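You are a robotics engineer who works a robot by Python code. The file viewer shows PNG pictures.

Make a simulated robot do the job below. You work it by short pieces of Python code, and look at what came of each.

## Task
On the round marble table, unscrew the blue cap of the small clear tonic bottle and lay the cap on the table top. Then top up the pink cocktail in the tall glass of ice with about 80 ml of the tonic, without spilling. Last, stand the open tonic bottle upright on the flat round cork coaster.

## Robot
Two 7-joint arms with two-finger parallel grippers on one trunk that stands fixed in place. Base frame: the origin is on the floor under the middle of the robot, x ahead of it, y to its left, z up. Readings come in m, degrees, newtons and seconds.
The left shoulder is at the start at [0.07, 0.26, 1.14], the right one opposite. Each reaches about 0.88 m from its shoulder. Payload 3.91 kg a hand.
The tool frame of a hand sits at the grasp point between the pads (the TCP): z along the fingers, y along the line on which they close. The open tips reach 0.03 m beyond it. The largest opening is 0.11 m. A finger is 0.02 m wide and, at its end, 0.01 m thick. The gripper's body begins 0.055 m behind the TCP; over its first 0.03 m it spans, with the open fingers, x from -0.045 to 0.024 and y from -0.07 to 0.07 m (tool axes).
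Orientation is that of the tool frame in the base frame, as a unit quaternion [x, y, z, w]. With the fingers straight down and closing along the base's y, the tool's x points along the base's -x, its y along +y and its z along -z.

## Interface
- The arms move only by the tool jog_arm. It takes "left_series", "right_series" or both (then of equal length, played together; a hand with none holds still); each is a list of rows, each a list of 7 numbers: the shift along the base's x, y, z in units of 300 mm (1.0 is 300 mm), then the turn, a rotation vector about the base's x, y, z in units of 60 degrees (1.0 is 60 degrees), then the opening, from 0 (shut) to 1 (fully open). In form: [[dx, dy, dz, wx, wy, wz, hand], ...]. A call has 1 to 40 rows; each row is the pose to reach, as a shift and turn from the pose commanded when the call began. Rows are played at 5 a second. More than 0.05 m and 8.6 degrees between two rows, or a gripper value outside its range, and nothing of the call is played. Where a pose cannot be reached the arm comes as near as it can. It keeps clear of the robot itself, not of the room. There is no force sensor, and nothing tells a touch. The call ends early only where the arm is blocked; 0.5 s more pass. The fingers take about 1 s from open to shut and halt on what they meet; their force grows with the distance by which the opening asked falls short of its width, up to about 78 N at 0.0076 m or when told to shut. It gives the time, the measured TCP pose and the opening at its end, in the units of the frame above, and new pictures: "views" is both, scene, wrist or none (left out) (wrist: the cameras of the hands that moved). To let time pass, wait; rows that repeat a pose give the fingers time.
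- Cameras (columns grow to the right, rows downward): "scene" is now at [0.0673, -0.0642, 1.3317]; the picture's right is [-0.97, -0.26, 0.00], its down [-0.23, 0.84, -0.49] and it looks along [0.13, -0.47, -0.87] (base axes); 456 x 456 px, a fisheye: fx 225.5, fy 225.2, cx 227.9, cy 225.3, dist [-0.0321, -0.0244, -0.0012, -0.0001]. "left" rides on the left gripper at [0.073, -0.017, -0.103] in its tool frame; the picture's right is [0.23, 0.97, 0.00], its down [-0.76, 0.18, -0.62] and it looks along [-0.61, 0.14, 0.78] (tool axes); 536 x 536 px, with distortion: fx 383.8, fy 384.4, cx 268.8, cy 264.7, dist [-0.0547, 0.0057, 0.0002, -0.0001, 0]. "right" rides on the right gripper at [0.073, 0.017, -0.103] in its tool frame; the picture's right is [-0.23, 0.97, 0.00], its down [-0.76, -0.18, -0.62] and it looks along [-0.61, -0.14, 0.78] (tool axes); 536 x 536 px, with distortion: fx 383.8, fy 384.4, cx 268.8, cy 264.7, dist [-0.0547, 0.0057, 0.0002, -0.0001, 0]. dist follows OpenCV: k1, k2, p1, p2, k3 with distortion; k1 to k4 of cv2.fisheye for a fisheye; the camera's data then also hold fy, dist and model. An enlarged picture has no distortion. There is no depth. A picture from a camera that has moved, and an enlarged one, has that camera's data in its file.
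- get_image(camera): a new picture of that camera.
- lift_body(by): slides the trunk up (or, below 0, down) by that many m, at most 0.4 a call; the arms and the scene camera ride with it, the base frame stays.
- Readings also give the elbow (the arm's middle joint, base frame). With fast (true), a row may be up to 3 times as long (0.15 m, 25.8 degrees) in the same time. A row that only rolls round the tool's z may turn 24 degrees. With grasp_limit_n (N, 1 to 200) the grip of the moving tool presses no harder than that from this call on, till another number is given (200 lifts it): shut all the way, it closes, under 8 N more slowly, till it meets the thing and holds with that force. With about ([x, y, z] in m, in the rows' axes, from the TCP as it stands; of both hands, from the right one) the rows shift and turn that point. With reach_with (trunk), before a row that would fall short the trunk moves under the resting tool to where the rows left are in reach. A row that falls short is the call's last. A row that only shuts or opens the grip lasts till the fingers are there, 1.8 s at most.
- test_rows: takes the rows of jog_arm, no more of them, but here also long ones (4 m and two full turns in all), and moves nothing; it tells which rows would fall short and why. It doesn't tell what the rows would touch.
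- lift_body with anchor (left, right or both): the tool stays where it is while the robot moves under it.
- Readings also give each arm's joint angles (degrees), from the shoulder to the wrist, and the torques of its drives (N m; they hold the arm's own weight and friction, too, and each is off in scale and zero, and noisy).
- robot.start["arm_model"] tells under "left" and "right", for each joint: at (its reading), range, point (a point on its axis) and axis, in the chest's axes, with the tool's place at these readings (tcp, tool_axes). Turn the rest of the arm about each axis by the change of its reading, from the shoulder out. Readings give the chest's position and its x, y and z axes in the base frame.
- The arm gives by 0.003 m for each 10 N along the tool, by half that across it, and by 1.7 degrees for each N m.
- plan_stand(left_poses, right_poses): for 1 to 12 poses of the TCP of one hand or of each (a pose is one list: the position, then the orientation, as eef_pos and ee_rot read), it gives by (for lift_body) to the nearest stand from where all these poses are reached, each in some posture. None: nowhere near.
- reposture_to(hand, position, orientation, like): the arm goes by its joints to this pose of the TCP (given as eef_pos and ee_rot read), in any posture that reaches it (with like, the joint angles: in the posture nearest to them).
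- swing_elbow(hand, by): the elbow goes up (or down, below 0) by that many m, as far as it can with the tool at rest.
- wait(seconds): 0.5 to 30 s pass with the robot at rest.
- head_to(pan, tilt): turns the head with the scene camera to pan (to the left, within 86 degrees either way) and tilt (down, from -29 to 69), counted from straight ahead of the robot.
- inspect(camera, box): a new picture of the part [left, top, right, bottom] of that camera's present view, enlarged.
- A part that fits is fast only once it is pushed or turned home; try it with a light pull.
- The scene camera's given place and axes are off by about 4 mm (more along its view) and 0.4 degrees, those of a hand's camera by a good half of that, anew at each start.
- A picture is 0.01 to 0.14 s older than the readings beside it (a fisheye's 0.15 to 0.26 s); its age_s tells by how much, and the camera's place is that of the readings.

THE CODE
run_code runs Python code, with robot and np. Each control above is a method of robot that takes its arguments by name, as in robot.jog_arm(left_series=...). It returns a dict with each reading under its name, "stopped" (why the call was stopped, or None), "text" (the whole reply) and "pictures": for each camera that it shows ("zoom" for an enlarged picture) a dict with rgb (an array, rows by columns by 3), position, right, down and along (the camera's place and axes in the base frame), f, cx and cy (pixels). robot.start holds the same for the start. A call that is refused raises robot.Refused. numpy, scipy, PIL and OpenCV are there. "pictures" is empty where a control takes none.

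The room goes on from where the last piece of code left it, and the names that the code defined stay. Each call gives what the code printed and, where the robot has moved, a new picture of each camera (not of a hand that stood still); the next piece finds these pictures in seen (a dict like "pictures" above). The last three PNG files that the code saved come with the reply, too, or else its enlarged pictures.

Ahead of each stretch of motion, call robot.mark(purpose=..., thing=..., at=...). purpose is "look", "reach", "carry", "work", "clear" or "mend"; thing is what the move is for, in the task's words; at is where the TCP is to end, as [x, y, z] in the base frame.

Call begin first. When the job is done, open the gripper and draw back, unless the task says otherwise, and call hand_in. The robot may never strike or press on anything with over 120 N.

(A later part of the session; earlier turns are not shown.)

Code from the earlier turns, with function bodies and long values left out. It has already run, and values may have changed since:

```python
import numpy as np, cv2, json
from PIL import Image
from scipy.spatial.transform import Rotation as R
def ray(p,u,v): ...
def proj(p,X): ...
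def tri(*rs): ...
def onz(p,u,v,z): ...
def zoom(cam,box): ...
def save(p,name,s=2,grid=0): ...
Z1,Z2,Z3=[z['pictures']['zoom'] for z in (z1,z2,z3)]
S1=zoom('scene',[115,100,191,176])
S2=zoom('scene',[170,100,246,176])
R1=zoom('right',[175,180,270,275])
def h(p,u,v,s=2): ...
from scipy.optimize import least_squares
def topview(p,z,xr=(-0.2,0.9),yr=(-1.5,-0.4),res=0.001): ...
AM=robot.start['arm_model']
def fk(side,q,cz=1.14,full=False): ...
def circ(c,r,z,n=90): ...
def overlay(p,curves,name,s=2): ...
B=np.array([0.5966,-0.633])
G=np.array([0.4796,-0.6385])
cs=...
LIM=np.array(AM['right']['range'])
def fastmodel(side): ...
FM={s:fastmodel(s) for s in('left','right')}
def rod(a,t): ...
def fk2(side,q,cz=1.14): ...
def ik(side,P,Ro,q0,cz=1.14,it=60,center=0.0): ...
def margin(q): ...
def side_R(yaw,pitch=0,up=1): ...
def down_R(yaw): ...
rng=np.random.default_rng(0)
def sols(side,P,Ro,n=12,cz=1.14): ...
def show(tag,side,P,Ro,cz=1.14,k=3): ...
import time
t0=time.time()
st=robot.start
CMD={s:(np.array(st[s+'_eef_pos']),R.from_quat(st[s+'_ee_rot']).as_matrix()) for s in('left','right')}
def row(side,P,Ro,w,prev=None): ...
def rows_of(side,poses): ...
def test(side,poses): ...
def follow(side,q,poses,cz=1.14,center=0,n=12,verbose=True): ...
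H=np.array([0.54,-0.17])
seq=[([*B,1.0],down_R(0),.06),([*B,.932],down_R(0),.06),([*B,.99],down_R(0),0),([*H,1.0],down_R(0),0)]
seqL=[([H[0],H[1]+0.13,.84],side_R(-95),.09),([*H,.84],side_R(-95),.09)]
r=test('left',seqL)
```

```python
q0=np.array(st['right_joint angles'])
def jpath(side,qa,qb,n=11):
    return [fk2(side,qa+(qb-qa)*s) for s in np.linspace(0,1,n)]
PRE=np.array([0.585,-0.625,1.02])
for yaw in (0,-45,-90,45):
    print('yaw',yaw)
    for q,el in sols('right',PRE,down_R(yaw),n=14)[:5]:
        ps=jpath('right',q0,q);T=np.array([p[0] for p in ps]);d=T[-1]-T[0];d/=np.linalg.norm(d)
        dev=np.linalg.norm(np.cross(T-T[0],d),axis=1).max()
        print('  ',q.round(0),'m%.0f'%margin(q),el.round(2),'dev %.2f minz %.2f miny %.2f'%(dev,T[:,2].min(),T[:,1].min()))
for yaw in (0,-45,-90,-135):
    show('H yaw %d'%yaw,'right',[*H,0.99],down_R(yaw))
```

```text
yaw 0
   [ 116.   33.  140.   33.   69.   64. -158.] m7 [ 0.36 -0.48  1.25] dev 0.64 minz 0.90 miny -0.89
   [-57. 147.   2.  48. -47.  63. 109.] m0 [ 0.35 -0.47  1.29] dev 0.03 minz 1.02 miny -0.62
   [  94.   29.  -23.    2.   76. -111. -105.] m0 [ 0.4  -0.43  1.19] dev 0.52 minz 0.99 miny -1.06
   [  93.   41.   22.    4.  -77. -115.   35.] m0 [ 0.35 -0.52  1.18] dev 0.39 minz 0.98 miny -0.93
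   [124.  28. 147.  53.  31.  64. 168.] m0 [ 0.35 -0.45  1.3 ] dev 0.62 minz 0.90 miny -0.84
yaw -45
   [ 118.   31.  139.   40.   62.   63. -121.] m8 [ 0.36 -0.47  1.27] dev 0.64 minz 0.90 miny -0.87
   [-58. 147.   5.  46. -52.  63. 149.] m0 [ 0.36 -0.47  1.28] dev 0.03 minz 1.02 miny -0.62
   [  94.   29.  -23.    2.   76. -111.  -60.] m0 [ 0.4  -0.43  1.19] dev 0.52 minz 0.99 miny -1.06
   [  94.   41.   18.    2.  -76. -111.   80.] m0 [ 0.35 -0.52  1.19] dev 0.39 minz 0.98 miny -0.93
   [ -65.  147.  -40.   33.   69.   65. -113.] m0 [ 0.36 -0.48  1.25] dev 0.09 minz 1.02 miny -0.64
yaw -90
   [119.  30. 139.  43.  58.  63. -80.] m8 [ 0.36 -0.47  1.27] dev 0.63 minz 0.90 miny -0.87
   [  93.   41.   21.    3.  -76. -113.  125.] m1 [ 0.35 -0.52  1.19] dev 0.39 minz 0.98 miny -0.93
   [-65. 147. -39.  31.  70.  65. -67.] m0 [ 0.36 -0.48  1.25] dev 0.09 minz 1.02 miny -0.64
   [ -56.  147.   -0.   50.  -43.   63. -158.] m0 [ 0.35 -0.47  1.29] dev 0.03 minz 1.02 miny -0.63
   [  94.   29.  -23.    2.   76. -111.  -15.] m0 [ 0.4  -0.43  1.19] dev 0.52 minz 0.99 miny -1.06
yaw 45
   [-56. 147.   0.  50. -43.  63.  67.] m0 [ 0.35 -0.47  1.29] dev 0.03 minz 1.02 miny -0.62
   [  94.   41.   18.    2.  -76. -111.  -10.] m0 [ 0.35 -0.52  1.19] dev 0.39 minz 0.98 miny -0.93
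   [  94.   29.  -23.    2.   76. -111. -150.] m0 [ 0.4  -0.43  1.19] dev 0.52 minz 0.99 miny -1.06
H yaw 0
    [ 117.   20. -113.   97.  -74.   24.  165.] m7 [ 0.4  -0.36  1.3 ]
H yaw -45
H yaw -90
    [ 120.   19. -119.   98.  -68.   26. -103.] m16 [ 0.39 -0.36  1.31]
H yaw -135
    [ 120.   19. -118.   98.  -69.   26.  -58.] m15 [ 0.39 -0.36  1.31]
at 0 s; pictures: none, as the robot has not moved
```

```python
def best(side,P,Ro,cz,seeds,ignore7=True):
    out=[]
    for s in seeds:
        q,e,el=ik(side,np.array(P),Ro,s,cz,it=80,center=10)
        if e<1e-3: out.append((q,el))
    out.sort(key=lambda o:-np.minimum(o[0]-LIM[:,0],LIM[:,1]-o[0])[:6].min())
    return out
LIM7=LIM.copy();LIM[6]=[-900,900]
seeds=[[90,40,-120,50,-60,40,0],[60,50,-80,50,-40,60,0],[30,40,-30,40,0,-60,0],[60,30,0,30,0,-90,0],[60,30,40,30,-40,-80,0],[60,30,-40,30,40,-80,0],[100,30,-130,90,-50,30,0]]
for cz in(1.14,1.2,1.26,1.32,1.38,1.43):
    print('cz',cz)
    for tag,P in(('cap',[*B,.932]),('cap+',[*B,1.0]),('H',[.5,-.2,.99]),('lay',[.38,-.735,.771])):
        o=best('right',P,down_R(0),cz,seeds)
        seen_=[]
        for q,el in o:
            if any(np.abs(q-x).max()<25 for x in seen_):continue
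            seen_.append(q);print('   ',tag,q.round(0),el.round(2))
LIM[:]=LIM7
```

```text
cz 1.14
    cap [ 82.  41.  13.   9. -69. -98.  27.] [ 0.35 -0.51  1.13]
    cap+ [  92.   41.   12.    4.  -67. -104.   25.] [ 0.35 -0.51  1.18]
    cap+ [  92.   30.  -13.    4.   67. -104.  -96.] [ 0.4  -0.44  1.18]
    H [ 122.   26. -117.  110.  -69.   23.  171.] [ 0.38 -0.4   1.32]
    lay [ 78.  76. -99.  58. -70.   9.  73.] [ 0.19 -0.62  1.11]
    lay [  26.   32.   54.   72.  -11. -112.  -49.] [ 0.22 -0.48  0.87]
    lay [  23.   35.   42.   71.   19. -113.  -70.] [ 0.21 -0.49  0.87]
cz 1.2
    cap [  68.   37.   25.   23.  -62. -101.   19.] [ 0.35 -0.5   1.12]
    cap [  58.   31.   30.   45.  -33. -111.   -9.] [ 0.35 -0.47  1.05]
    cap [  56.   31.   10.   48.   22. -111.  -53.] [ 0.35 -0.46  1.05]
    cap+ [ 83.  41.  13.   8. -69. -99.  27.] [ 0.35 -0.51  1.2 ]
    H [ 114.   26. -116.  110.  -69.   15.  172.] [ 0.4  -0.4   1.33]
    lay [ 66.  72. -96.  51. -62.  11.  73.] [ 0.2  -0.61  1.14]
    lay [  27.   35.   63.   56.  -51. -103.  -17.] [ 0.22 -0.5   0.94]
    lay [  24.   31.   56.   64.  -19. -103.  -43.] [ 0.21 -0.48  0.92]
    lay [  23.   32.   43.   63.   23. -103.  -74.] [ 0.21 -0.48  0.93]
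cz 1.26
    cap [ 61.  37.  20.  24. -52. -92.  11.] [ 0.34 -0.5   1.14]
    cap [  54.   29.   14.   42.   24. -102.  -55.] [ 0.35 -0.45  1.09]
    cap [  53.   30.   26.   43.  -21. -102.  -18.] [ 0.34 -0.46  1.09]
    cap+ [  68.   37.   26.   24.  -63. -104.   19.] [ 0.35 -0.5   1.18]
    cap+ [  58.   30.   30.   46.  -31. -112.  -11.] [ 0.36 -0.46  1.12]
    cap+ [  57.   31.   10.   49.   22. -112.  -52.] [ 0.35 -0.46  1.11]
    H [ 105.   26. -116.  108.  -68.    7.  170.] [ 0.41 -0.4   1.34]
    lay [ 57.  64. -95.  40. -55.  17.  71.] [ 0.23 -0.59  1.15]
    lay [ 23.  41.  48.  39. -56. -82.  -5.] [ 0.19 -0.53  1.02]
    lay [ 22.  33.  54.  52. -25. -91. -35.] [ 0.2  -0.49  0.99]
    lay [ 25.  31.  47.  53.  19. -92. -73.] [ 0.22 -0.47  0.98]
cz 1.32
    cap [ 53.  32.  22.  31. -22. -90. -16.] [ 0.34 -0.47  1.15]
    cap [ 53.  28.  19.  33.  18. -91. -51.] [ 0.35 -0.45  1.15]
    cap+ [ 62.  37.  21.  24. -54. -93.  13.] [ 0.35 -0.5   1.21]
    cap+ [  54.   29.   13.   43.   24. -103.  -55.] [ 0.35 -0.45  1.15]
    cap+ [  53.   30.   26.   44.  -21. -104.  -19.] [ 0.34 -0.46  1.15]
    H [  96.   26. -114.  105.  -68.    0.  167.] [ 0.42 -0.4   1.35]
    lay [ 26.  32.  50.  38.   8. -78. -64.] [ 0.22 -0.48  1.05]
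    lay [ 23.  37.  47.  35. -22. -76. -36.] [ 0.2  -0.5   1.06]
    lay [  51.   53. -112.   22.  -41.   34.   80.] [ 0.26 -0.54  1.15]
cz 1.38
    cap+ [ 56.  34.  20.  26. -35. -88.  -4.] [ 0.34 -0.48  1.23]
    cap+ [ 53.  28.  18.  34.  20. -93. -52.] [ 0.35 -0.45  1.21]
    H [  87.   26. -112.   99.  -67.   -6.  162.] [ 0.42 -0.4   1.35]
cz 1.43
    cap+ [ 55.  30.  20.  21.   3. -81. -38.] [ 0.35 -0.46  1.27]
    H [  79.   25. -109.   92.  -67.  -11.  156.] [ 0.42 -0.4   1.35]
    H [  17.   -1.  -10.   98.    5. -115.    6.] [ 0.21 -0.25  1.08]
at 0 s; pictures: none, as the robot has not moved
```

```python
CZ=1.31
def lean(Ro,dir_deg,ang):
    u=np.array([np.cos(np.radians(dir_deg)),np.sin(np.radians(dir_deg)),0])
    return rod(np.cross([0,0,-1.],u),np.radians(ang))@Ro
for PRE,ln in(([0.597,-0.630,1.06],10),([0.60,-0.60,1.08],15),([0.62,-0.55,1.10],20)):
    Rp=lean(down_R(175),-35,ln)
    q,e,el=ik('right',np.array(PRE),Rp,[54,30,20,42,0,-100,150],CZ,it=80,center=5)
    print(PRE,q.round(0),e,el)
    T=np.array([fk2('right',q0+(q-q0)*s,CZ)[0] for s in np.linspace(0,1,9)]);d=T[-1]-T[0];d/=np.linalg.norm(d)
    print(np.c_[T,np.linalg.norm(np.cross(T-T[0],d),axis=1)].round(2))
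# heights of tall things
for nm,xy,uv in(('red bottle',(0.345,-0.965),(360,141)),('lantern rim',(0.76,-0.985),(207,168)),('bulb',(0.76,-0.985),(185,128))):
    o,d=ray(Z1,*uv);s=(np.array(xy)-o[:2])@d[:2]/(d[:2]@d[:2]);print(nm,o+d*s)
```

```text
[0.597, -0.63, 1.06] [  50.   31.   11.   63.   28. -111.  130.] 3.565965207658143e-05 [ 0.3373 -0.4571  1.1254]
[[ 0.37 -0.51  1.4   0.  ]
 [ 0.44 -0.6   1.4   0.09]
 [ 0.5  -0.67  1.42  0.18]
 [ 0.52 -0.76  1.45  0.27]
 [ 0.52 -0.84  1.44  0.33]
 [ 0.5  -0.9   1.37  0.35]
 [ 0.51 -0.89  1.25  0.31]
 [ 0.54 -0.8   1.13  0.19]
 [ 0.6  -0.63  1.06  0.  ]]
[0.6, -0.6, 1.08] [  46.   29.    9.   74.   28. -113.  135.] 3.895398186300856e-05 [ 0.3293 -0.4494  1.1068]
[[ 0.37 -0.51  1.4   0.  ]
 [ 0.43 -0.59  1.39  0.08]
 [ 0.5  -0.66  1.4   0.16]
 [ 0.54 -0.73  1.42  0.24]
 [ 0.54 -0.8   1.42  0.3 ]
 [ 0.53 -0.85  1.36  0.32]
 [ 0.53 -0.84  1.26  0.28]
 [ 0.56 -0.76  1.15  0.17]
 [ 0.6  -0.6   1.08  0.  ]]
[0.62, -0.55, 1.1] [  46.   28.    1.   81.   31. -114.  140.] 4.25528000247327e-05 [ 0.3335 -0.4368  1.101 ]
[[ 0.37 -0.51  1.4   0.  ]
 [ 0.43 -0.59  1.38  0.08]
 [ 0.5  -0.66  1.38  0.16]
 [ 0.54 -0.71  1.4   0.23]
 [ 0.56 -0.77  1.39  0.28]
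 [ 0.56 -0.81  1.35  0.3 ]
 [ 0.56 -0.8   1.26  0.27]
 [ 0.59 -0.71  1.16  0.17]
 [ 0.62 -0.55  1.1   0.  ]]
red bottle [ 0.3562 -0.9614  1.0409]
lantern rim [ 0.7398 -0.9995  0.9521]
bulb [ 0.754  -0.9894  1.0216]
at 0 s; pictures: none, as the robot has not moved
```

```python
robot.mark(purpose='look',thing='round marble table',at=list(st['right_eef_pos']))
r=robot.head_to(pan=-45,tilt=36)
print(r['text'])
```

```text
t: 1.4
left_eef_pos: [0.5276, -0.0245, 1.1368]
left_ee_rot: [0.001, 1.0, 0.0, 0.0]
left_width: 0.11
left_joint angles: [143.3, -13.2, -135.7, 76.6, -38.7, 62.7, -172.0]
left_joint torques: [19.44, 8.45, 2.34, -7.37, -0.42, -0.3, 0.22]
left_elbow: [0.3062, 0.1527, 1.4177]
right_eef_pos: [0.3694, -0.5136, 1.2303]
right_ee_rot: [0.0, 1.0, 0.0, 0.0]
right_width: 0.1102
right_joint angles: [-3.5, 146.7, 6.1, 95.0, -82.3, 56.2, 104.3]
right_joint torques: [7.91, 11.42, 3.16, -4.09, -0.07, -0.09, 0.12]
right_elbow: [0.1223, -0.465, 1.4579]
trunk travel left (down, up): [-0.65, 0.29]
chest position: [0.0007, -0.0001, 1.1399]
chest axes: [[1.0, 0.0, -0.0001], [0.0, 1.0, 0.0003], [0.0001, -0.0003, 1.0]]
head pan, tilt: [-45.1, 35.9]
at 1 s; pictures: scene
```

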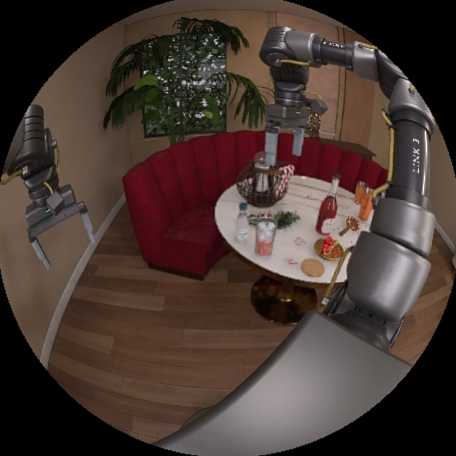

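```python
print({a:b for a,b in seen['scene'].items() if a!='rgb'})
A1=zoom('scene',[250,20,400,170]);save(A1,'a1.png')
A2=zoom('scene',[275,210,365,300]);save(A2,'a2.png')
A3=zoom('scene',[215,190,291,266]);save(A3,'a3.png')
```

```text
{'position': array([ 0.1127, -0.0631,  1.366 ]), 'right': array([-0.7081, -0.7061, -0.0001]), 'down': array([-0.4145,  0.4157, -0.8096]), 'along': array([ 0.5717, -0.5732, -0.587 ]), 'f': 225.5, 'cx': 227.9, 'cy': 225.3, 'fy': 225.2, 'dist': array([-0.0321, -0.0244, -0.0012, -0.0001]), 'model': 'fisheye', 'age_s': 0.237}
at 1 s; pictures: a1.png, a2.png, a3.png
```

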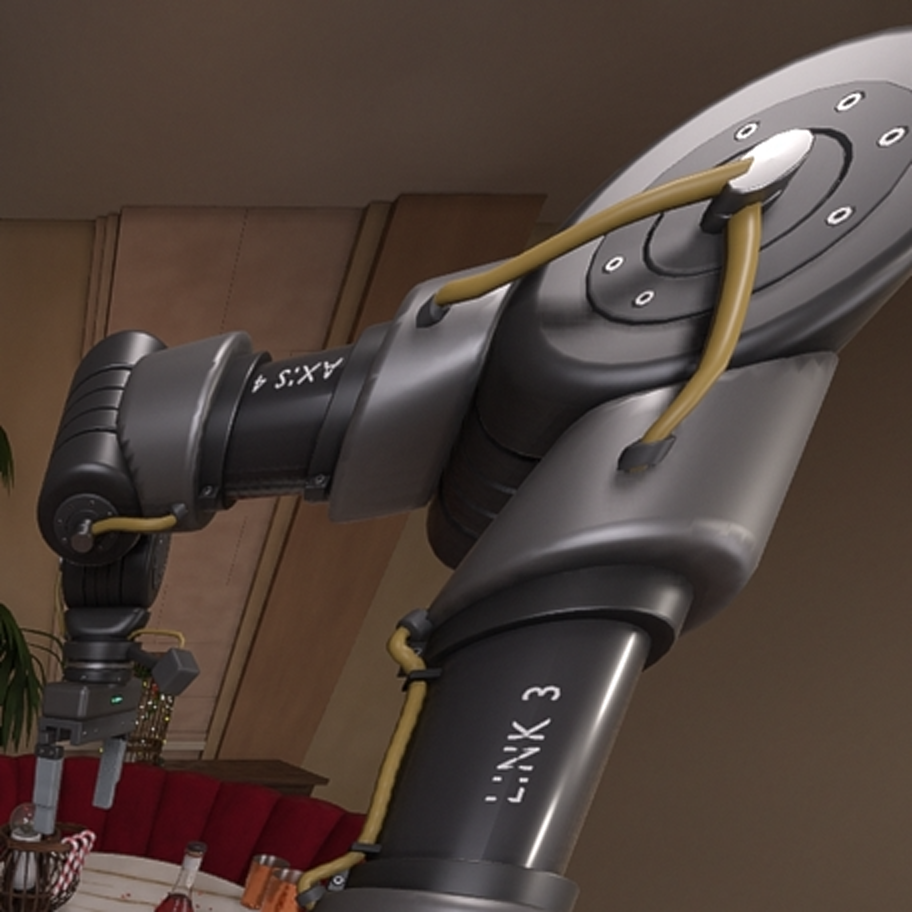

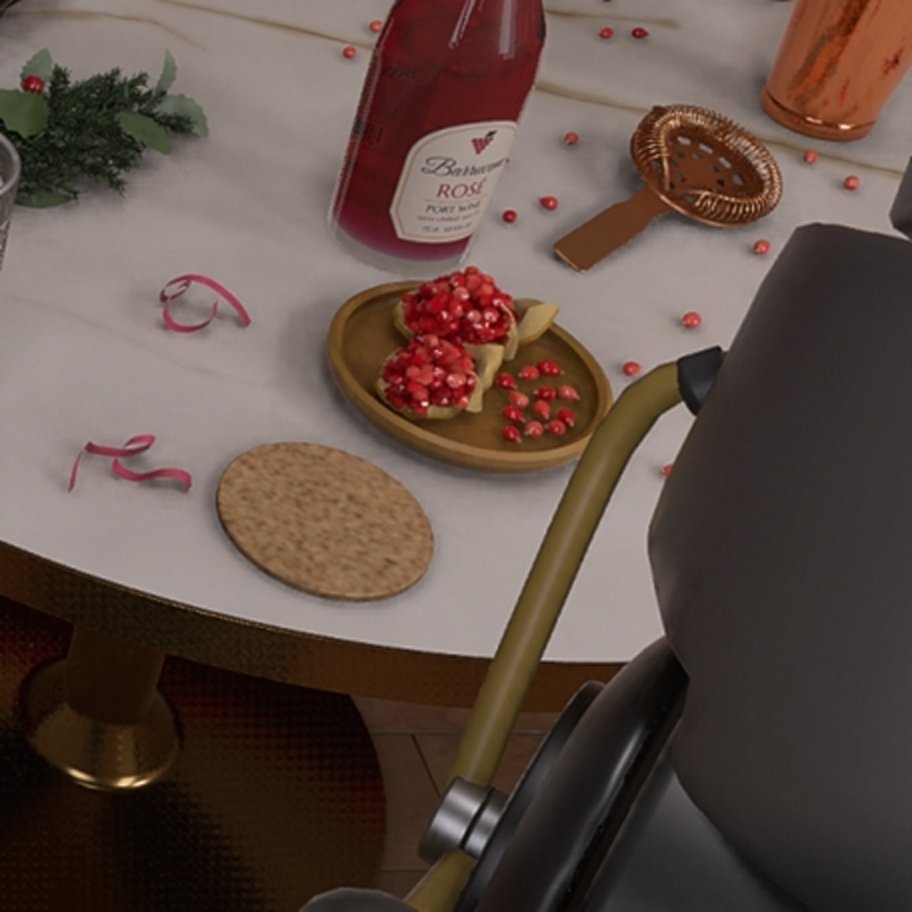

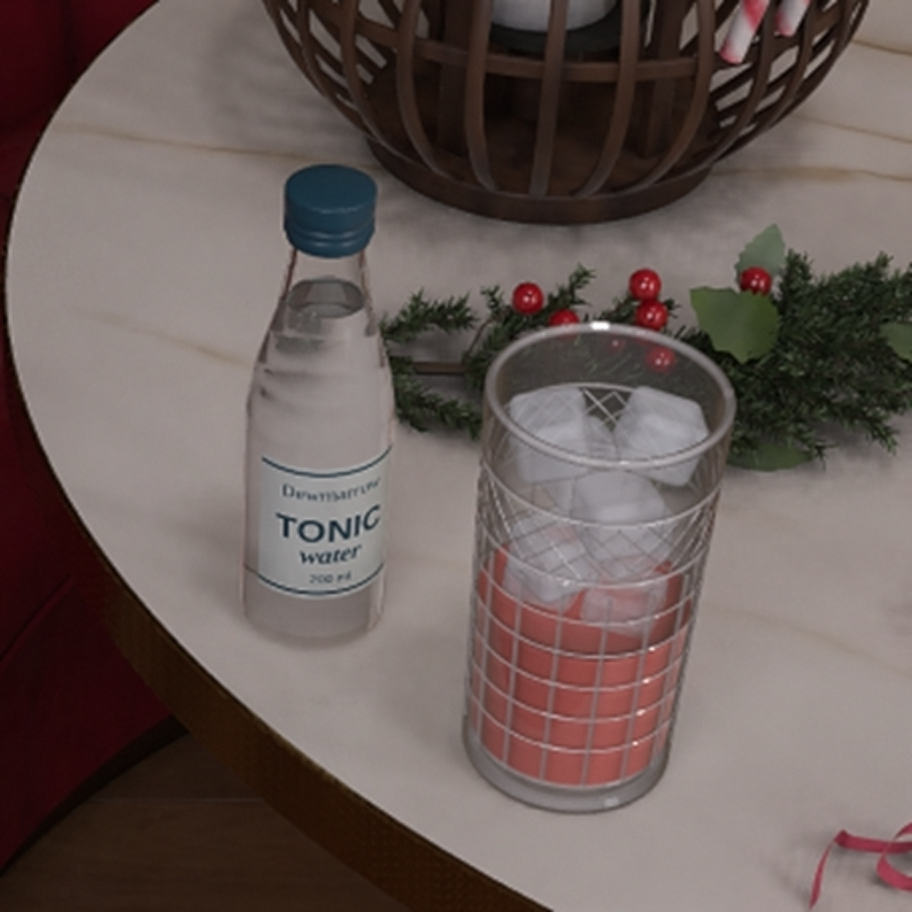

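```python
def brief(r):
    print('t',r['t'],'stopped',r['stopped'],'chest',r['chest position'])
    for s in('left','right'):
        print(s,r[s+'_eef_pos'],r[s+'_ee_rot'],'w',r[s+'_width'],'q',r[s+'_joint angles'],'el',r[s+'_elbow'],'tq',r[s+'_joint torques'])
    for k in r:
        if k not in st and k!='text': print(k,r[k])
def meas(r,s): return np.array(r[s+'_eef_pos']),R.from_quat(r[s+'_ee_rot']).as_matrix()
PRE=np.array([0.597,-0.630,1.04]);Rp=lean(down_R(170),-35,8)
qp,e,el=ik('right',PRE,Rp,[54,30,20,42,0,-100,150],CZ,it=80,center=5);print(qp,e)
robot.mark(purpose='reach',thing='blue cap of the tonic bottle',at=[0.597,-0.633,0.932])
r=robot.lift_body(by=0.17);brief(r)
try:
    r=robot.reposture_to(hand='right',position=PRE.tolist(),orientation=R.from_matrix(Rp).as_quat().tolist(),like=[54,30,20,52,0,-108,160]);brief(r)
except robot.Refused as e: print('REFUSED',e)
```

```text
[  50.4895   30.2261    9.1505   58.4273   32.9616 -109.1727  130.4149] 3.56979893626228e-05
t 4.0 stopped None chest [0.0006, -0.0001, 1.3078]
left [0.5266, -0.0251, 1.3058] [0.001, 1.0, 0.0, -0.001] w 0.11 q [143.2, -13.2, -135.5, 76.3, -39.2, 62.8, -172.4] el [0.3055, 0.152, 1.586] tq [20.05, 8.83, 2.43, -7.35, -0.43, -0.13, 0.3]
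right [0.3703, -0.5141, 1.4011] [0.0, 1.0, 0.001, 0.0] w 0.1102 q [-3.5, 146.9, 5.9, 94.6, -82.4, 56.5, 103.8] el [0.122, -0.4642, 1.6258] tq [7.25, 11.67, 3.21, -4.23, -0.16, 0.07, 0.07]
t 9.0 stopped None chest [-0.0004, 0.0001, 1.3091]
left [0.5266, -0.026, 1.3063] [0.001, 1.0, 0.0, 0.0] w 0.11 q [143.3, -13.2, -135.7, 76.5, -38.7, 62.8, -172.0] el [0.3058, 0.1521, 1.5859] tq [19.14, 8.07, 2.63, -7.28, -0.43, -0.25, 0.29]
right [0.5979, -0.629, 1.0394] [0.994, -0.089, 0.061, 0.034] w 0.1102 q [49.2, 27.9, 22.2, 62.1, -0.4, -108.8, 155.5] el [0.3393, -0.448, 1.1166] tq [16.79, 9.11, -0.38, 4.32, -0.15, 0.03, 0.07]
at 9 s; pictures: scene, right, left
```

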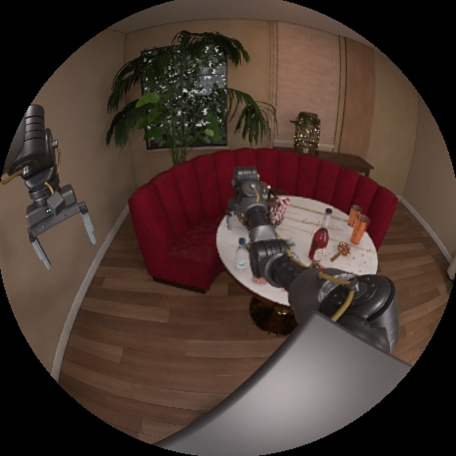

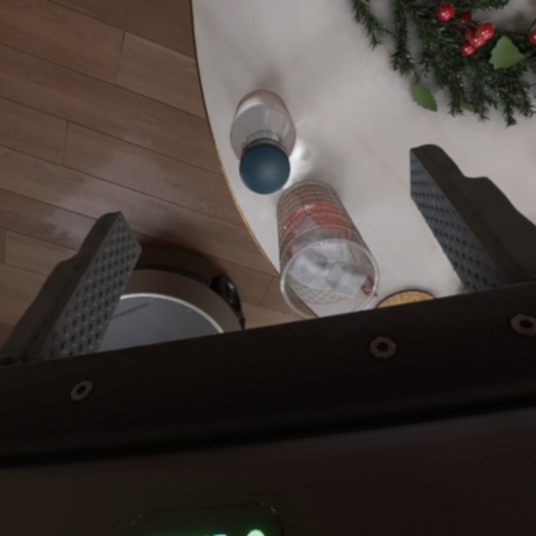

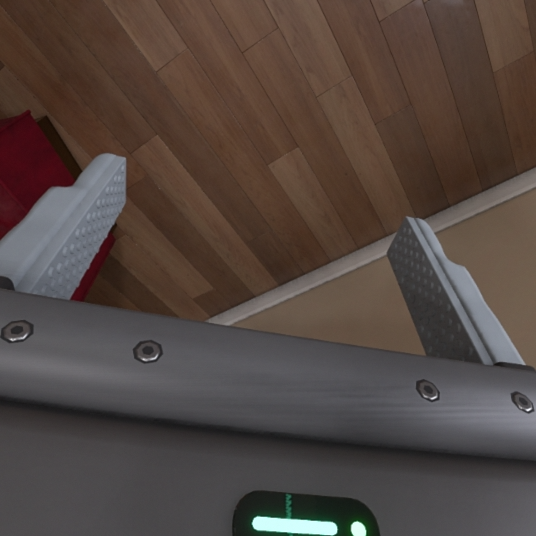

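```python
RL=r
W1=zoom('right',[218,85,333,200]);save(W1,'w1.png')
W2=zoom('right',[255,170,405,320]);save(W2,'w2.png')
A4=zoom('scene',[210,215,286,291]);save(A4,'a4.png')
```

```text
at 9 s; pictures: w1.png, w2.png, a4.png
```

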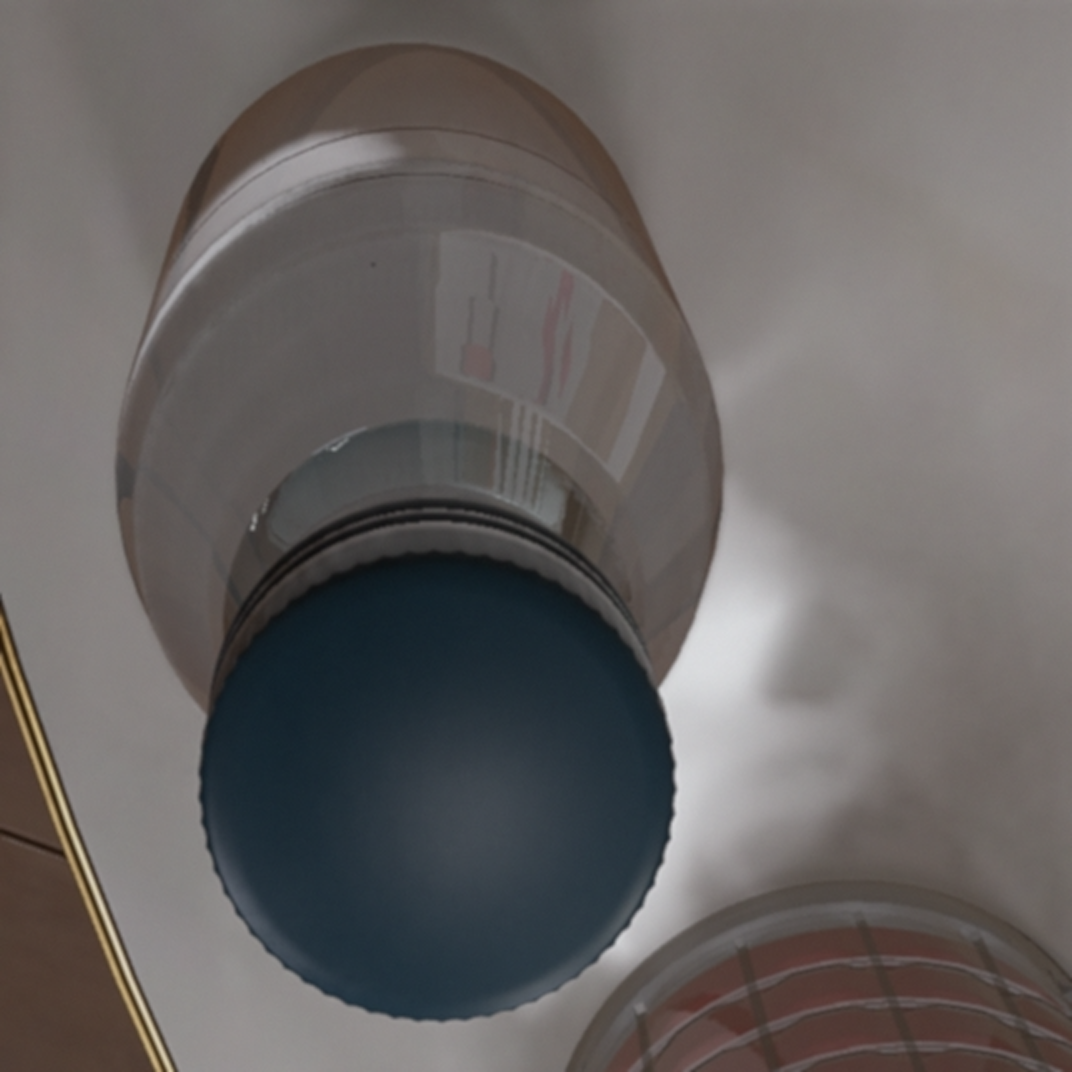

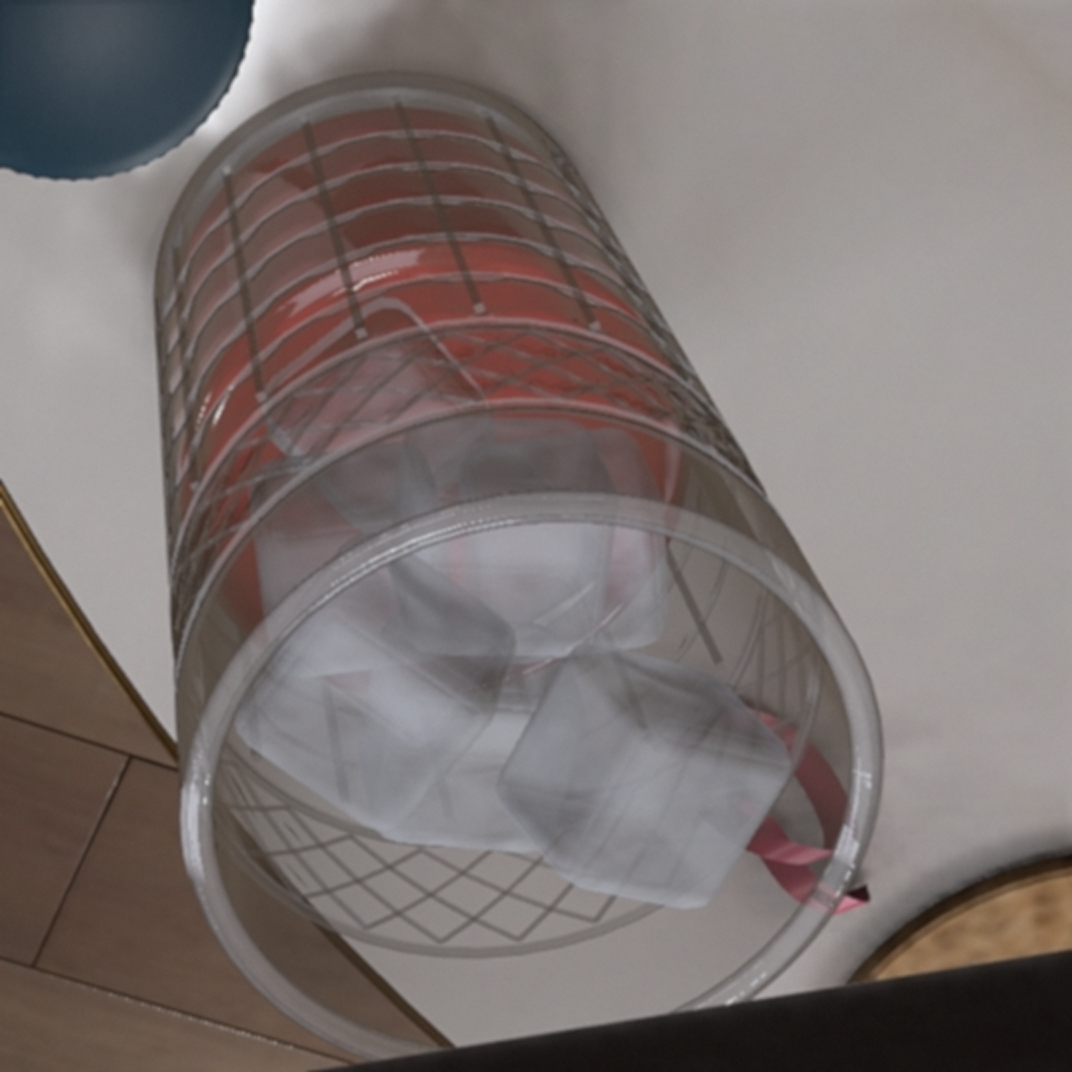

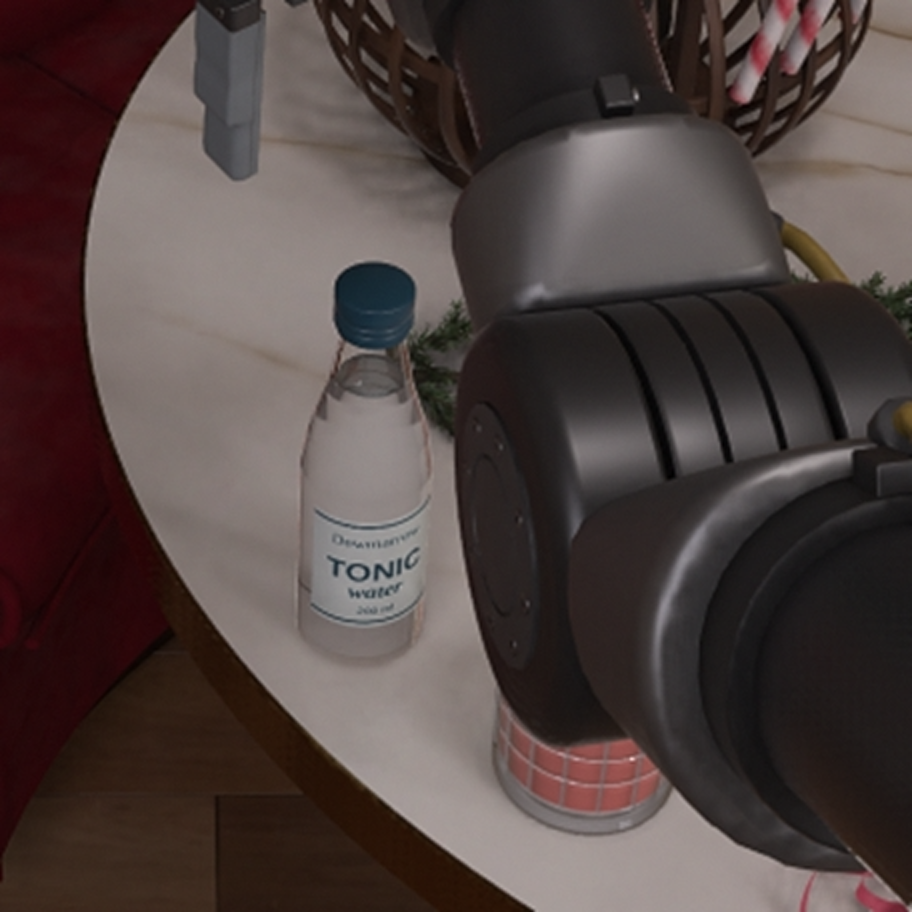

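```python
def adj(p,e):
    M=np.stack([p['right'],p['down'],p['along']],1).astype(float)
    M2=M@R.from_rotvec(e[3:]).as_matrix();q=dict(p)
    q['position']=np.array(p['position'])+M@e[:3];q['right'],q['down'],q['along']=M2.T;return q
obs_c=[ # cam, pic, scale, circle name, pts
('r',W1,2,'cap',[(200,780),(676,780),(438,551),(438,1021),(270,952),(605,955),(272,615),(603,613)]),
('r',R1,2,'cap',[(385,905),(643,918),(505,816),(522,1017),(420,975),(610,985),(420,840),(600,850)]),
('s',S1,2,'cap',[(195,265),(280,255),(237,236),(238,286)]),
('s',A3,2,'cap',[(285,190),(377,190),(331,164),(331,215)]),
('s',A4,2,'cap',[(335,287),(415,290),(375,262),(375,315)]),
('r',W2,2,'rim',[(181,810),(884,755),(560,492),(330,562),(780,557),(240,965),(810,930),(350,1052)]),
('r',Z2,2,'rim',[(170,435),(380,630),(340,286),(549,475),(215,555),(495,590)]),
('s',S1,2,'rim',[(446,385),(654,365),(560,310),(535,442)]),
('s',A3,2,'rim',[(485,388),(736,405),(600,322),(615,471)]),
('r',W1,2,'bbase',[(415,42),(300,72),(530,78)]),
('r',R1,2,'bbase',[(610,38),(720,72),(540,55)]),
('s',A3,2,'bbase',[(315,643),(270,633),(360,633)]),
('s',A4,2,'bbase',[(362,660),(320,650),(402,648)]),
('r',W2,2,'gbase',[(395,72),(290,97),(500,95),(205,170)]),
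('r',Z2,2,'gbase',[(440,72),(520,98),(370,92)]),
('s',A3,2,'gbase',[(570,811),(500,790),(640,792)]),
('s',S1,2,'gbase',[(645,739),(700,722),(595,725)]),
('s',A2,2,'coast',[(217,500),(433,540),(300,442),(355,598),(260,568),(390,475)]),
('r',Z3,1,'coast',[(310,118),(392,30),(187,5),(240,90),(370,90)]),
('s',S2,2,'coast',[(452,622),(560,533),(490,560),(480,675)]),
]
obs_p=[('A',[('s',S2,2,428,411),('r',Z3,1,201,262),('s',A2,2,247,324)]),
       ('B',[('s',S2,2,418,648),('r',Z3,1,388,121),('s',A2,2,187,489),('r',W2,2,866,903)]),
       ('n',[('s',S1,2,402,625),('r',R1,2,708,168),('s',A3,2,315,579)])]
def unpack(x):
    return dict(r=x[0:6],s=x[6:12]),dict(cap=(x[12],x[13],x[14],x[15]),rim=(x[16],x[17],x[18],x[19]),bbase=(x[12],x[13],x[20]+0.002,x[21]),gbase=(x[16],x[17],x[20]+0.001,x[22]),coast=(x[23],x[24],x[20]+0.004,x[25])),dict(A=x[26:29],B=x[29:32],n=x[32:35])
def res(x):
    E,C,Pp=unpack(x);out=[]
    for c,p,s,nm,pts in obs_c:
        pp=adj(p,E[c]);cx,cy,cz,rr=C[nm]
        for u,v in pts:
            X=onz(pp,(u+.5)/s-.5,(v+.5)/s-.5,cz);out.append((np.hypot(X[0]-cx,X[1]-cy)-rr)/(0.0007 if c=='r' else 0.0012))
    for nm,l in obs_p:
        for c,p,s,u,v in l:
            o,d=h(adj(p,E[c]),u,v,s);out+=list(np.cross(Pp[nm]-o,d)/0.0015)
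    out+=list(E['r'][:3]/0.0016)+list(E['r'][3:]/np.radians(.2))+list(E['s'][:3]/0.003)+list(E['s'][3:]/np.radians(.3))
    out+=[(x[21]-0.025)/0.001,(x[22]-0.035)/0.002]
    return np.array(out)
x0=np.r_[np.zeros(12),.5966,-.633,.92,.015,.48,-.6385,.891,.039,.74,.025,.035,.275,-.707,.05,.376,-.814,.741,.335,-.678,.74,.577,-.612,.775]
sol=least_squares(res,x0,x_scale=0.001);E,C,Pp=unpack(sol.x)
sd=np.sqrt(np.diag(np.linalg.inv(sol.jac.T@sol.jac)))
print(E,{k:np.round(v,4) for k,v in C.items()},Pp,np.std(sol.fun));print(sd[12:26])
```

```text
{'r': array([ 0.0018,  0.0002,  0.0001, -0.001 , -0.0003,  0.0006]), 's': array([ 0.0007, -0.0019, -0.0053,  0.0022,  0.0024,  0.0002])} {'cap': array([ 0.5884, -0.6281,  0.9317,  0.0152]), 'rim': array([ 0.4767, -0.6353,  0.9014,  0.039 ]), 'bbase': array([ 0.5884, -0.6281,  0.7556,  0.0253]), 'gbase': array([ 0.4767, -0.6353,  0.7546,  0.0353]), 'coast': array([ 0.2744, -0.6985,  0.7576,  0.0499])} {'A': array([ 0.3732, -0.8074,  0.7536]), 'B': array([ 0.332 , -0.6728,  0.7544]), 'n': array([ 0.5715, -0.6083,  0.787 ])} 0.7459816695835336
[0.0004 0.0004 0.0018 0.0002 0.0004 0.0004 0.0017 0.0002 0.002  0.0005
 0.0005 0.0008 0.0009 0.0003]
at 9 s; pictures: none, as the robot has not moved
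```

```python
print(tri(h(W1,438,786),h(R1,513,917)))
B=np.array([0.5884,-0.6281]);G=np.array([0.4767,-0.6353]);ZT=0.754;CO=np.array([0.2744,-0.6985])
CMD={s:meas(RL,s) for s in('left','right')};CMD['right']=(PRE.copy(),Rp.copy())
print(np.degrees(R.from_matrix(meas(RL,'right')[1]@Rp.T).as_rotvec()))
qR=np.array(RL['right_joint angles']);qL=np.array(RL['left_joint angles'])
for Hx,Hy in((.55,-.1),(.6,-.1),(.55,0),(.6,0),(.5,.05),(.55,.1)):
  for zt in(0.94,0.98):
    for tl in (0,15):
        u=np.degrees(np.arctan2(Hy+.26,Hx-.07))
        Tl=lean(np.eye(3),u+25,tl)
        Rr=Tl@down_R(u+200);P=np.array([Hx,Hy,zt])
        q,e,el=ik('right',P,Rr,[30,10,20,70,0,-105,150],CZ,it=50,center=5)
        Pl=P+Rr[:,2]*0.16
        o=[]
        for yl in(-40,-70):
            ql,e2,el2=ik('left',Pl,Tl@side_R(yl),[40,5,-80,50,0,30,-130],CZ,it=50,center=5);o.append('L%d e%.3f j4 %.0f m%.0f'%(yl,e2,ql[3],margin(ql)))
        print(Hx,Hy,zt,tl,'R',q.round(0),'e%.3f'%e,el.round(2),o)
```

```text
(array([ 0.5891, -0.6283,  0.9304]), [0.0018394043989344308, 0.0018394043989343582])
[ 0.1093 -0.0824 -0.2234]
0.55 -0.1 0.94 0 R [  28.   -7.  -20.   89.    8. -115.  155.] e0.024 [ 0.27 -0.2   0.99] ['L-40 e0.000 j4 27 m13', 'L-70 e0.008 j4 19 m16']
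0.55 -0.1 0.94 15 R [  24.   -7.  -18.   98.   21. -111.  143.] e0.000 [ 0.25 -0.2   0.98] ['L-40 e0.000 j4 20 m12', 'L-70 e0.000 j4 15 m13']
0.55 -0.1 0.98 0 R [  28.   -8.  -18.   92.    5. -115.  157.] e0.052 [ 0.27 -0.2   1.  ] ['L-40 e0.000 j4 49 m22', 'L-70 e0.000 j4 39 m24']
0.55 -0.1 0.98 15 R [  25.  -13.   -9.  102.    0. -115.  154.] e0.007 [ 0.26 -0.17  0.99] ['L-40 e0.000 j4 43 m23', 'L-70 e0.000 j4 43 m29']
0.6 -0.1 0.94 0 R [  39.   -7.  -25.   75.   25. -115.  144.] e0.000 [ 0.33 -0.2   1.04] ['L-40 e0.007 j4 18 m0', 'L-70 e0.038 j4 2 m0']
0.6 -0.1 0.94 15 R [  31.   -9.  -15.   87.   23. -106.  140.] e0.000 [ 0.29 -0.19  1.01] ['L-40 e0.025 j4 24 m0', 'L-70 e0.034 j4 2 m0']
0.6 -0.1 0.98 0 R [  39.   -9.  -19.   78.   12. -115.  153.] e0.024 [ 0.33 -0.19  1.04] ['L-40 e0.000 j4 32 m15', 'L-70 e0.012 j4 24 m18']
0.6 -0.1 0.98 15 R [  34.   -8.  -17.   90.   23. -112.  142.] e0.000 [ 0.3  -0.2   1.02] ['L-40 e0.000 j4 21 m13', 'L-70 e0.007 j4 19 m17']
0.55 0 0.94 0 R [  33.  -17.  -23.   78.    0. -115.  160.] e0.001 [ 0.29 -0.14  1.03] ['L-40 e0.000 j4 48 m30', 'L-70 e0.000 j4 30 m28']
0.55 0 0.94 15 R [  27.  -14.  -26.   89.   22. -107.  141.] e0.000 [ 0.26 -0.15  1.  ] ['L-40 e0.000 j4 47 m33', 'L-70 e0.000 j4 40 m37']
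0.55 0 0.98 0 R [  35.  -16.  -25.   81.    5. -115.  157.] e0.028 [ 0.3  -0.14  1.03] ['L-40 e0.000 j4 63 m35', 'L-70 e0.000 j4 50 m38']
0.55 0 0.98 15 R [  31.  -14.  -27.   92.   23. -113.  142.] e0.000 [ 0.28 -0.15  1.01] ['L-40 e0.000 j4 62 m29', 'L-70 e0.000 j4 56 m36']
0.6 0 0.94 0 R [  43.  -17.  -29.   62.   26. -109.  141.] e0.000 [ 0.33 -0.14  1.07] ['L-40 e0.000 j4 31 m23', 'L-70 e0.021 j4 22 m20']
0.6 0 0.94 15 R [  34.  -17.  -20.   76.   22. -101.  138.] e0.000 [ 0.29 -0.14  1.03] ['L-40 e0.000 j4 24 m22', 'L-70 e0.014 j4 24 m22']
0.6 0 0.98 0 R [  45.  -16.  -29.   66.   24. -115.  143.] e0.000 [ 0.34 -0.14  1.08] ['L-40 e0.000 j4 51 m32', 'L-70 e0.000 j4 28 m26']
0.6 0 0.98 15 R [  37.  -17.  -22.   80.   24. -107.  139.] e0.000 [ 0.31 -0.14  1.04] ['L-40 e0.000 j4 48 m34', 'L-70 e0.000 j4 35 m33']
0.5 0.05 0.94 0 R [  28.  -21.  -26.   82.  -10. -115.  166.] e0.011 [ 0.26 -0.11  1.01] ['L-40 e0.000 j4 63 m35', 'L-70 e0.000 j4 51 m41']
0.5 0.05 0.94 15 R [  24.  -16.  -33.   93.   21. -108.  142.] e0.000 [ 0.24 -0.14  0.99] ['L-40 e0.000 j4 65 m27', 'L-70 e0.000 j4 60 m33']
0.5 0.05 0.98 0 R [  30.  -18.  -34.   85.    7. -115.  156.] e0.039 [ 0.27 -0.13  1.01] ['L-40 e0.000 j4 75 m32', 'L-70 e0.000 j4 65 m39']
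0.5 0.05 0.98 15 R [  28.  -16.  -36.   96.   25. -115.  142.] e0.000 [ 0.26 -0.14  1.  ] ['L-40 e0.000 j4 77 m23', 'L-70 e0.000 j4 72 m31']
0.55 0.1 0.94 0 R [  41.  -23.  -41.   62.   36. -108.  134.] e0.016 [ 0.31 -0.09  1.07] ['L-40 e0.000 j4 56 m41', 'L-70 e0.000 j4 34 m32']
0.55 0.1 0.94 15 R [  32.  -23.  -33.   74.   32. -101.  132.] e0.007 [ 0.28 -0.1   1.04] ['L-40 e0.000 j4 57 m33', 'L-70 e0.000 j4 45 m38']
0.55 0.1 0.98 0 R [  44.  -23.  -41.   65.   34. -115.  136.] e0.010 [ 0.32 -0.09  1.08] ['L-40 e0.000 j4 69 m38', 'L-70 e0.000 j4 53 m44']
0.55 0.1 0.98 15 R [  38.  -23.  -38.   74.   46. -107.  124.] e0.000 [ 0.3  -0.09  1.06] ['L-40 e0.000 j4 70 m30', 'L-70 e0.000 j4 60 m36']
at 9 s; pictures: none, as the robot has not moved
```

```python
ZG=0.9315+0.0125
Rg=down_R(165)
def rollz(Ro,a): return Ro@rod(np.array([0,0,1.]),np.radians(a))
def cand(Hp,udir,tl,yawR,yawL):
    Tl=lean(np.eye(3),udir,tl);Rr=Tl@down_R(yawR);P=np.array(Hp)
    return P,Rr,P+Rr[:,2]*0.162,Tl@side_R(yawL)
for c in [((.55,-.15,.98),70,25,205,-70),((.54,-.12,.96),60,20,205,-65),((.52,-.15,.97),80,30,205,-70),((.56,-.10,.96),80,15,205,-65)]:
    P,Rr,Pl,Rl=cand(*c);print('=====',c,Pl)
    seq=[([*B,ZG],Rg,.06),([*B,ZG+0.04],Rg,0),(P,Rr,0)]
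    follow('right',qR,seq,CZ,center=4)
    seq+=[(P,rollz(Rr,-a),0) for a in(80,160,240,310)]
    test('right',seq)
    sl=[(Pl-Rl[:,2]*0.08,Rl,.09),(Pl,Rl,.09)]
    follow('left',qL,sl,CZ,center=4);test('left',sl)
```

```text
===== ((0.55, -0.15, 0.98), 70, 25, 205, -70) [ 0.5734 -0.0857  0.8332]
[ 0.588 -0.628  0.944] [ 58.  27.  14.  29.  48. -92. 117.] err 0.000 [ 0.37 -0.44  1.16]
[ 0.588 -0.628  0.984] [ 67.  27.  11.  20.  63. -90. 102.] err 0.000 [ 0.39 -0.44  1.21]
[ 0.55 -0.15  0.98] [  24.  -17.    7.  103.   12. -115.  144.] err 0.077 [ 0.24 -0.15  0.99]
right hand would fall short: row 3, 4, 5, 6, 7 (row 3: joint 6 at its end (1 is at the shoulder); short by 0.395 m and 39.0 degrees; another posture of the arm reaches the last pose; with reach_with the robot looks for a place from which the rows are in reach)
[ 0.544 -0.016  0.859] [  52.   23. -102.   79.   10.    5. -139.] err 0.000 [0.35 0.38 1.08]
[ 0.573 -0.086  0.833] [  52.    9. -106.   60.   13.   10. -134.] err 0.000 [0.36 0.29 1.07]
every row is in reach
===== ((0.54, -0.12, 0.96), 60, 20, 205, -65) [ 0.5677 -0.072   0.8078]
[ 0.588 -0.628  0.944] [ 58.  27.  14.  29.  48. -92. 117.] err 0.000 [ 0.37 -0.44  1.16]
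[ 0.588 -0.628  0.984] [ 67.  27.  11.  20.  63. -90. 102.] err 0.000 [ 0.39 -0.44  1.21]
[ 0.54 -0.12  0.96] [  22.  -17.    2.  104.    1. -115.  157.] err 0.066 [ 0.24 -0.15  0.99]
right hand would fall short: row 3, 4, 5, 6, 7 (row 3: joint 6 at its end (1 is at the shoulder); short by 0.42 m and 36.0 degrees; another posture of the arm reaches the last pose; with reach_with the robot looks for a place from which the rows are in reach)
[ 0.533 -0.002  0.823] [  43.   22. -101.   70.   23.   13. -142.] err 0.000 [0.31 0.37 1.04]
[ 0.568 -0.072  0.808] [  45.    7. -106.   50.   26.   16. -133.] err 0.000 [0.33 0.28 1.03]
every row is in reach
===== ((0.52, -0.15, 0.97), 80, 30, 205, -70) [ 0.5341 -0.0702  0.8297]
[ 0.588 -0.628  0.944] [ 58.  27.  14.  29.  48. -92. 117.] err 0.000 [ 0.37 -0.44  1.16]
[ 0.588 -0.628  0.984] [ 67.  27.  11.  20.  63. -90. 102.] err 0.000 [ 0.39 -0.44  1.21]
[ 0.52 -0.15  0.97] [  22.  -23.   17.  104.    6. -115.  142.] err 0.097 [ 0.23 -0.12  1.  ]
right hand would fall short: row 3, 4, 5, 6, 7 (row 3: joint 6 at its end (1 is at the shoulder); short by 0.408 m and 42.0 degrees; another posture of the arm reaches the last pose; with reach_with the robot looks for a place from which the rows are in reach)
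[ 0.505 -0.004  0.864] [  52.   28. -102.   91.    5.   -7. -140.] err 0.000 [0.34 0.41 1.09]
[ 0.534 -0.07   0.83 ] [  52.   15. -105.   74.    7.   -3. -136.] err 0.000 [0.36 0.33 1.07]
every row is in reach
===== ((0.56, -0.1, 0.96), 80, 15, 205, -65) [ 0.5673 -0.0587  0.8035]
[ 0.588 -0.628  0.944] [ 58.  27.  14.  29.  48. -92. 117.] err 0.000 [ 0.37 -0.44  1.16]
[ 0.588 -0.628  0.984] [ 67.  27.  11.  20.  63. -90. 102.] err 0.000 [ 0.39 -0.44  1.21]
[ 0.56 -0.1   0.96] [  27.  -18.    4.   93.   -8. -115.  167.] err 0.079 [ 0.26 -0.14  1.  ]
right hand would fall short: row 3, 4, 5, 6, 7 (row 3: joint 6 at its end (1 is at the shoulder); short by 0.439 m and 36.0 degrees; another posture of the arm reaches the last pose; with reach_with the robot looks for a place from which the rows are in reach)
[0.533 0.012 0.82 ] [  42.   24.  -98.   71.   19.   15. -136.] err 0.000 [0.31 0.38 1.04]
[ 0.567 -0.059  0.804] [  44.    9. -102.   52.   22.   18. -128.] err 0.000 [0.33 0.29 1.03]
every row is in reach
at 9 s; pictures: scene
```

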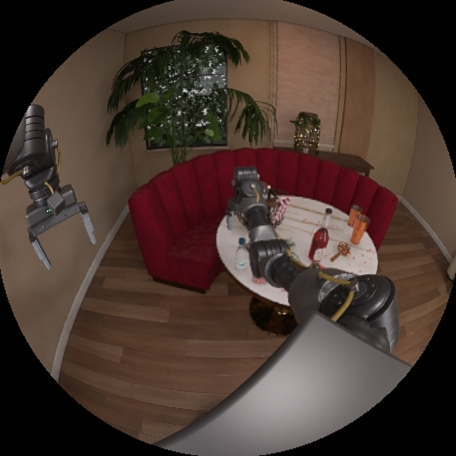

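```python
def slerp(Ra,Rb,s): return R.from_rotvec(R.from_matrix(Rb@Ra.T).as_rotvec()*s).as_matrix()@Ra
Rg=down_R(165)
for c in [((.55,-.08,.99),35,30,212,-65),((.56,-.05,.97),35,22,214,-60),((.53,-.03,.98),40,28,218,-60),((.58,-.12,1.0),30,28,207,-65)]:
    P,Rr,Pl,Rl=cand(*c);print('=====',c,Pl)
    Rm=lean(down_R(182),-10,c[2]*0.7)
    seq=[([*B,ZG],Rg,.06),([*B,ZG+0.03],Rg,0),([0.63,-0.5,0.98],lean(down_R(170),-20,c[2]*0.35),0),([0.635,-0.33,0.985],Rm,0),(P,Rr,0)]
    follow('right',qR,seq,CZ,center=1)
    seq+=[(P,rollz(Rr,-a),0) for a in(80,160,240,310,325,340)]
    test('right',seq)
    sl=[(Pl-Rl[:,2]*0.08,Rl,.09),(Pl,Rl,.09)]
    follow('left',qL,sl,CZ,center=4);test('left',sl)
```

```text
===== ((0.55, -0.08, 0.99), 35, 30, 212, -65) [ 0.6164 -0.0335  0.8497]
[ 0.588 -0.628  0.944] [ 50.  28.  17.  43.  22. -99. 142.] err 0.000 [ 0.34 -0.44  1.12]
[ 0.588 -0.628  0.974] [  53.   28.   11.   42.   37. -103.  129.] err 0.000 [ 0.35 -0.45  1.14]
[ 0.63 -0.5   0.98] [  45.   20.   -2.   65.   54. -108.  127.] err 0.000 [ 0.34 -0.39  1.08]
[ 0.635 -0.33   0.985] [  37.   14.  -20.   88.   56. -108.  138.] err 0.000 [ 0.32 -0.34  1.03]
[ 0.55 -0.08  0.99] [  27.   -1.  -33.  108.   53. -107.  135.] err 0.000 [ 0.26 -0.23  0.98]
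right hand would fall short: row 7, 8, 9 (row 7: the arm would meet the robot's body; short by 0.001 m and 15.0 degrees; another posture of the arm reaches the last pose; with reach_with the robot looks for a place from which the rows are in reach)
[0.581 0.038 0.857] [  47.   23. -103.   63.   30.   23. -146.] err 0.000 [0.33 0.38 1.06]
[ 0.616 -0.034  0.85 ] [  48.    8. -109.   43.   35.   25. -135.] err 0.000 [0.35 0.28 1.05]
every row is in reach
===== ((0.56, -0.05, 0.97), 35, 22, 214, -60) [ 0.6097 -0.0152  0.8198]
[ 0.588 -0.628  0.944] [ 50.  28.  17.  43.  22. -99. 142.] err 0.000 [ 0.34 -0.44  1.12]
[ 0.588 -0.628  0.974] [  53.   28.   11.   42.   37. -103.  129.] err 0.000 [ 0.35 -0.45  1.14]
[ 0.63 -0.5   0.98] [  47.   20.   -3.   62.   53. -109.  128.] err 0.000 [ 0.35 -0.39  1.09]
[ 0.635 -0.33   0.985] [  40.   14.  -21.   84.   54. -113.  139.] err 0.000 [ 0.33 -0.34  1.04]
[ 0.56 -0.05  0.97] [  31.   -4.  -37.   97.   51. -109.  138.] err 0.000 [ 0.28 -0.21  1.  ]
right hand would fall short: row 7, 8, 9 (row 7: the arm would meet the robot's body; short by 0.0 m and 12.0 degrees; another posture of the arm reaches the last pose; with reach_with the robot looks for a place from which the rows are in reach)
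[0.569 0.054 0.822] [  39.   21.  -98.   55.   34.   29. -140.] err 0.000 [0.3  0.36 1.02]
[ 0.61  -0.015  0.82 ] [  41.    4. -101.   31.   38.   33. -129.] err 0.000 [0.31 0.26 1.02]
every row is in reach
===== ((0.53, -0.03, 0.98), 40, 28, 218, -60) [0.5883 0.0189 0.837 ]
[ 0.588 -0.628  0.944] [ 50.  28.  17.  43.  22. -99. 142.] err 0.000 [ 0.34 -0.44  1.12]
[ 0.588 -0.628  0.974] [  53.   28.   11.   42.   37. -103.  129.] err 0.000 [ 0.35 -0.45  1.14]
[ 0.63 -0.5   0.98] [  45.   20.   -3.   64.   54. -108.  128.] err 0.000 [ 0.34 -0.39  1.08]
[ 0.635 -0.33   0.985] [  38.   14.  -20.   87.   56. -109.  139.] err 0.000 [ 0.32 -0.34  1.04]
[ 0.53 -0.03  0.98] [  26.   -4.  -39.  106.   51. -107.  136.] err 0.000 [ 0.26 -0.21  0.98]
right hand would fall short: row 7, 8, 9 (row 7: the arm would meet the robot's body; short by 0.0 m and 15.0 degrees; another posture of the arm reaches the last pose; with reach_with the robot looks for a place from which the rows are in reach)
[0.547 0.087 0.843] [  42.   30. -102.   71.   34.   20. -148.] err 0.000 [0.3  0.42 1.05]
[0.588 0.019 0.837] [  46.   17. -108.   56.   38.   19. -139.] err 0.000 [0.33 0.34 1.04]
every row is in reach
===== ((0.58, -0.12, 1.0), 30, 28, 207, -65) [ 0.6459 -0.082   0.857 ]
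[ 0.588 -0.628  0.944] [ 50.  28.  17.  43.  22. -99. 142.] err 0.000 [ 0.34 -0.44  1.12]
[ 0.588 -0.628  0.974] [  53.   28.   11.   42.   37. -103.  129.] err 0.000 [ 0.35 -0.45  1.14]
[ 0.63 -0.5   0.98] [  45.   20.   -3.   64.   54. -108.  128.] err 0.000 [ 0.34 -0.39  1.08]
[ 0.635 -0.33   0.985] [  38.   14.  -20.   87.   56. -109.  139.] err 0.000 [ 0.32 -0.34  1.04]
[ 0.58 -0.12  1.  ] [  30.    0.  -29.  104.   52. -109.  136.] err 0.000 [ 0.29 -0.25  1.  ]
right hand would fall short: row 7, 8, 9, 10, 11 (row 7: the arm would meet the robot's body; short by 0.0 m and 13.0 degrees; another posture of the arm reaches the last pose; with reach_with the robot looks for a place from which the rows are in reach)
[ 0.611 -0.01   0.86 ] [  46.   13. -101.   49.   30.   29. -141.] err 0.000 [0.34 0.32 1.05]
[ 0.646 -0.082  0.857] [  45.   -7.  -87.   16.   19.   45. -146.] err 0.000 [0.34 0.18 1.05]
every row is in reach
at 9 s; pictures: scene
```

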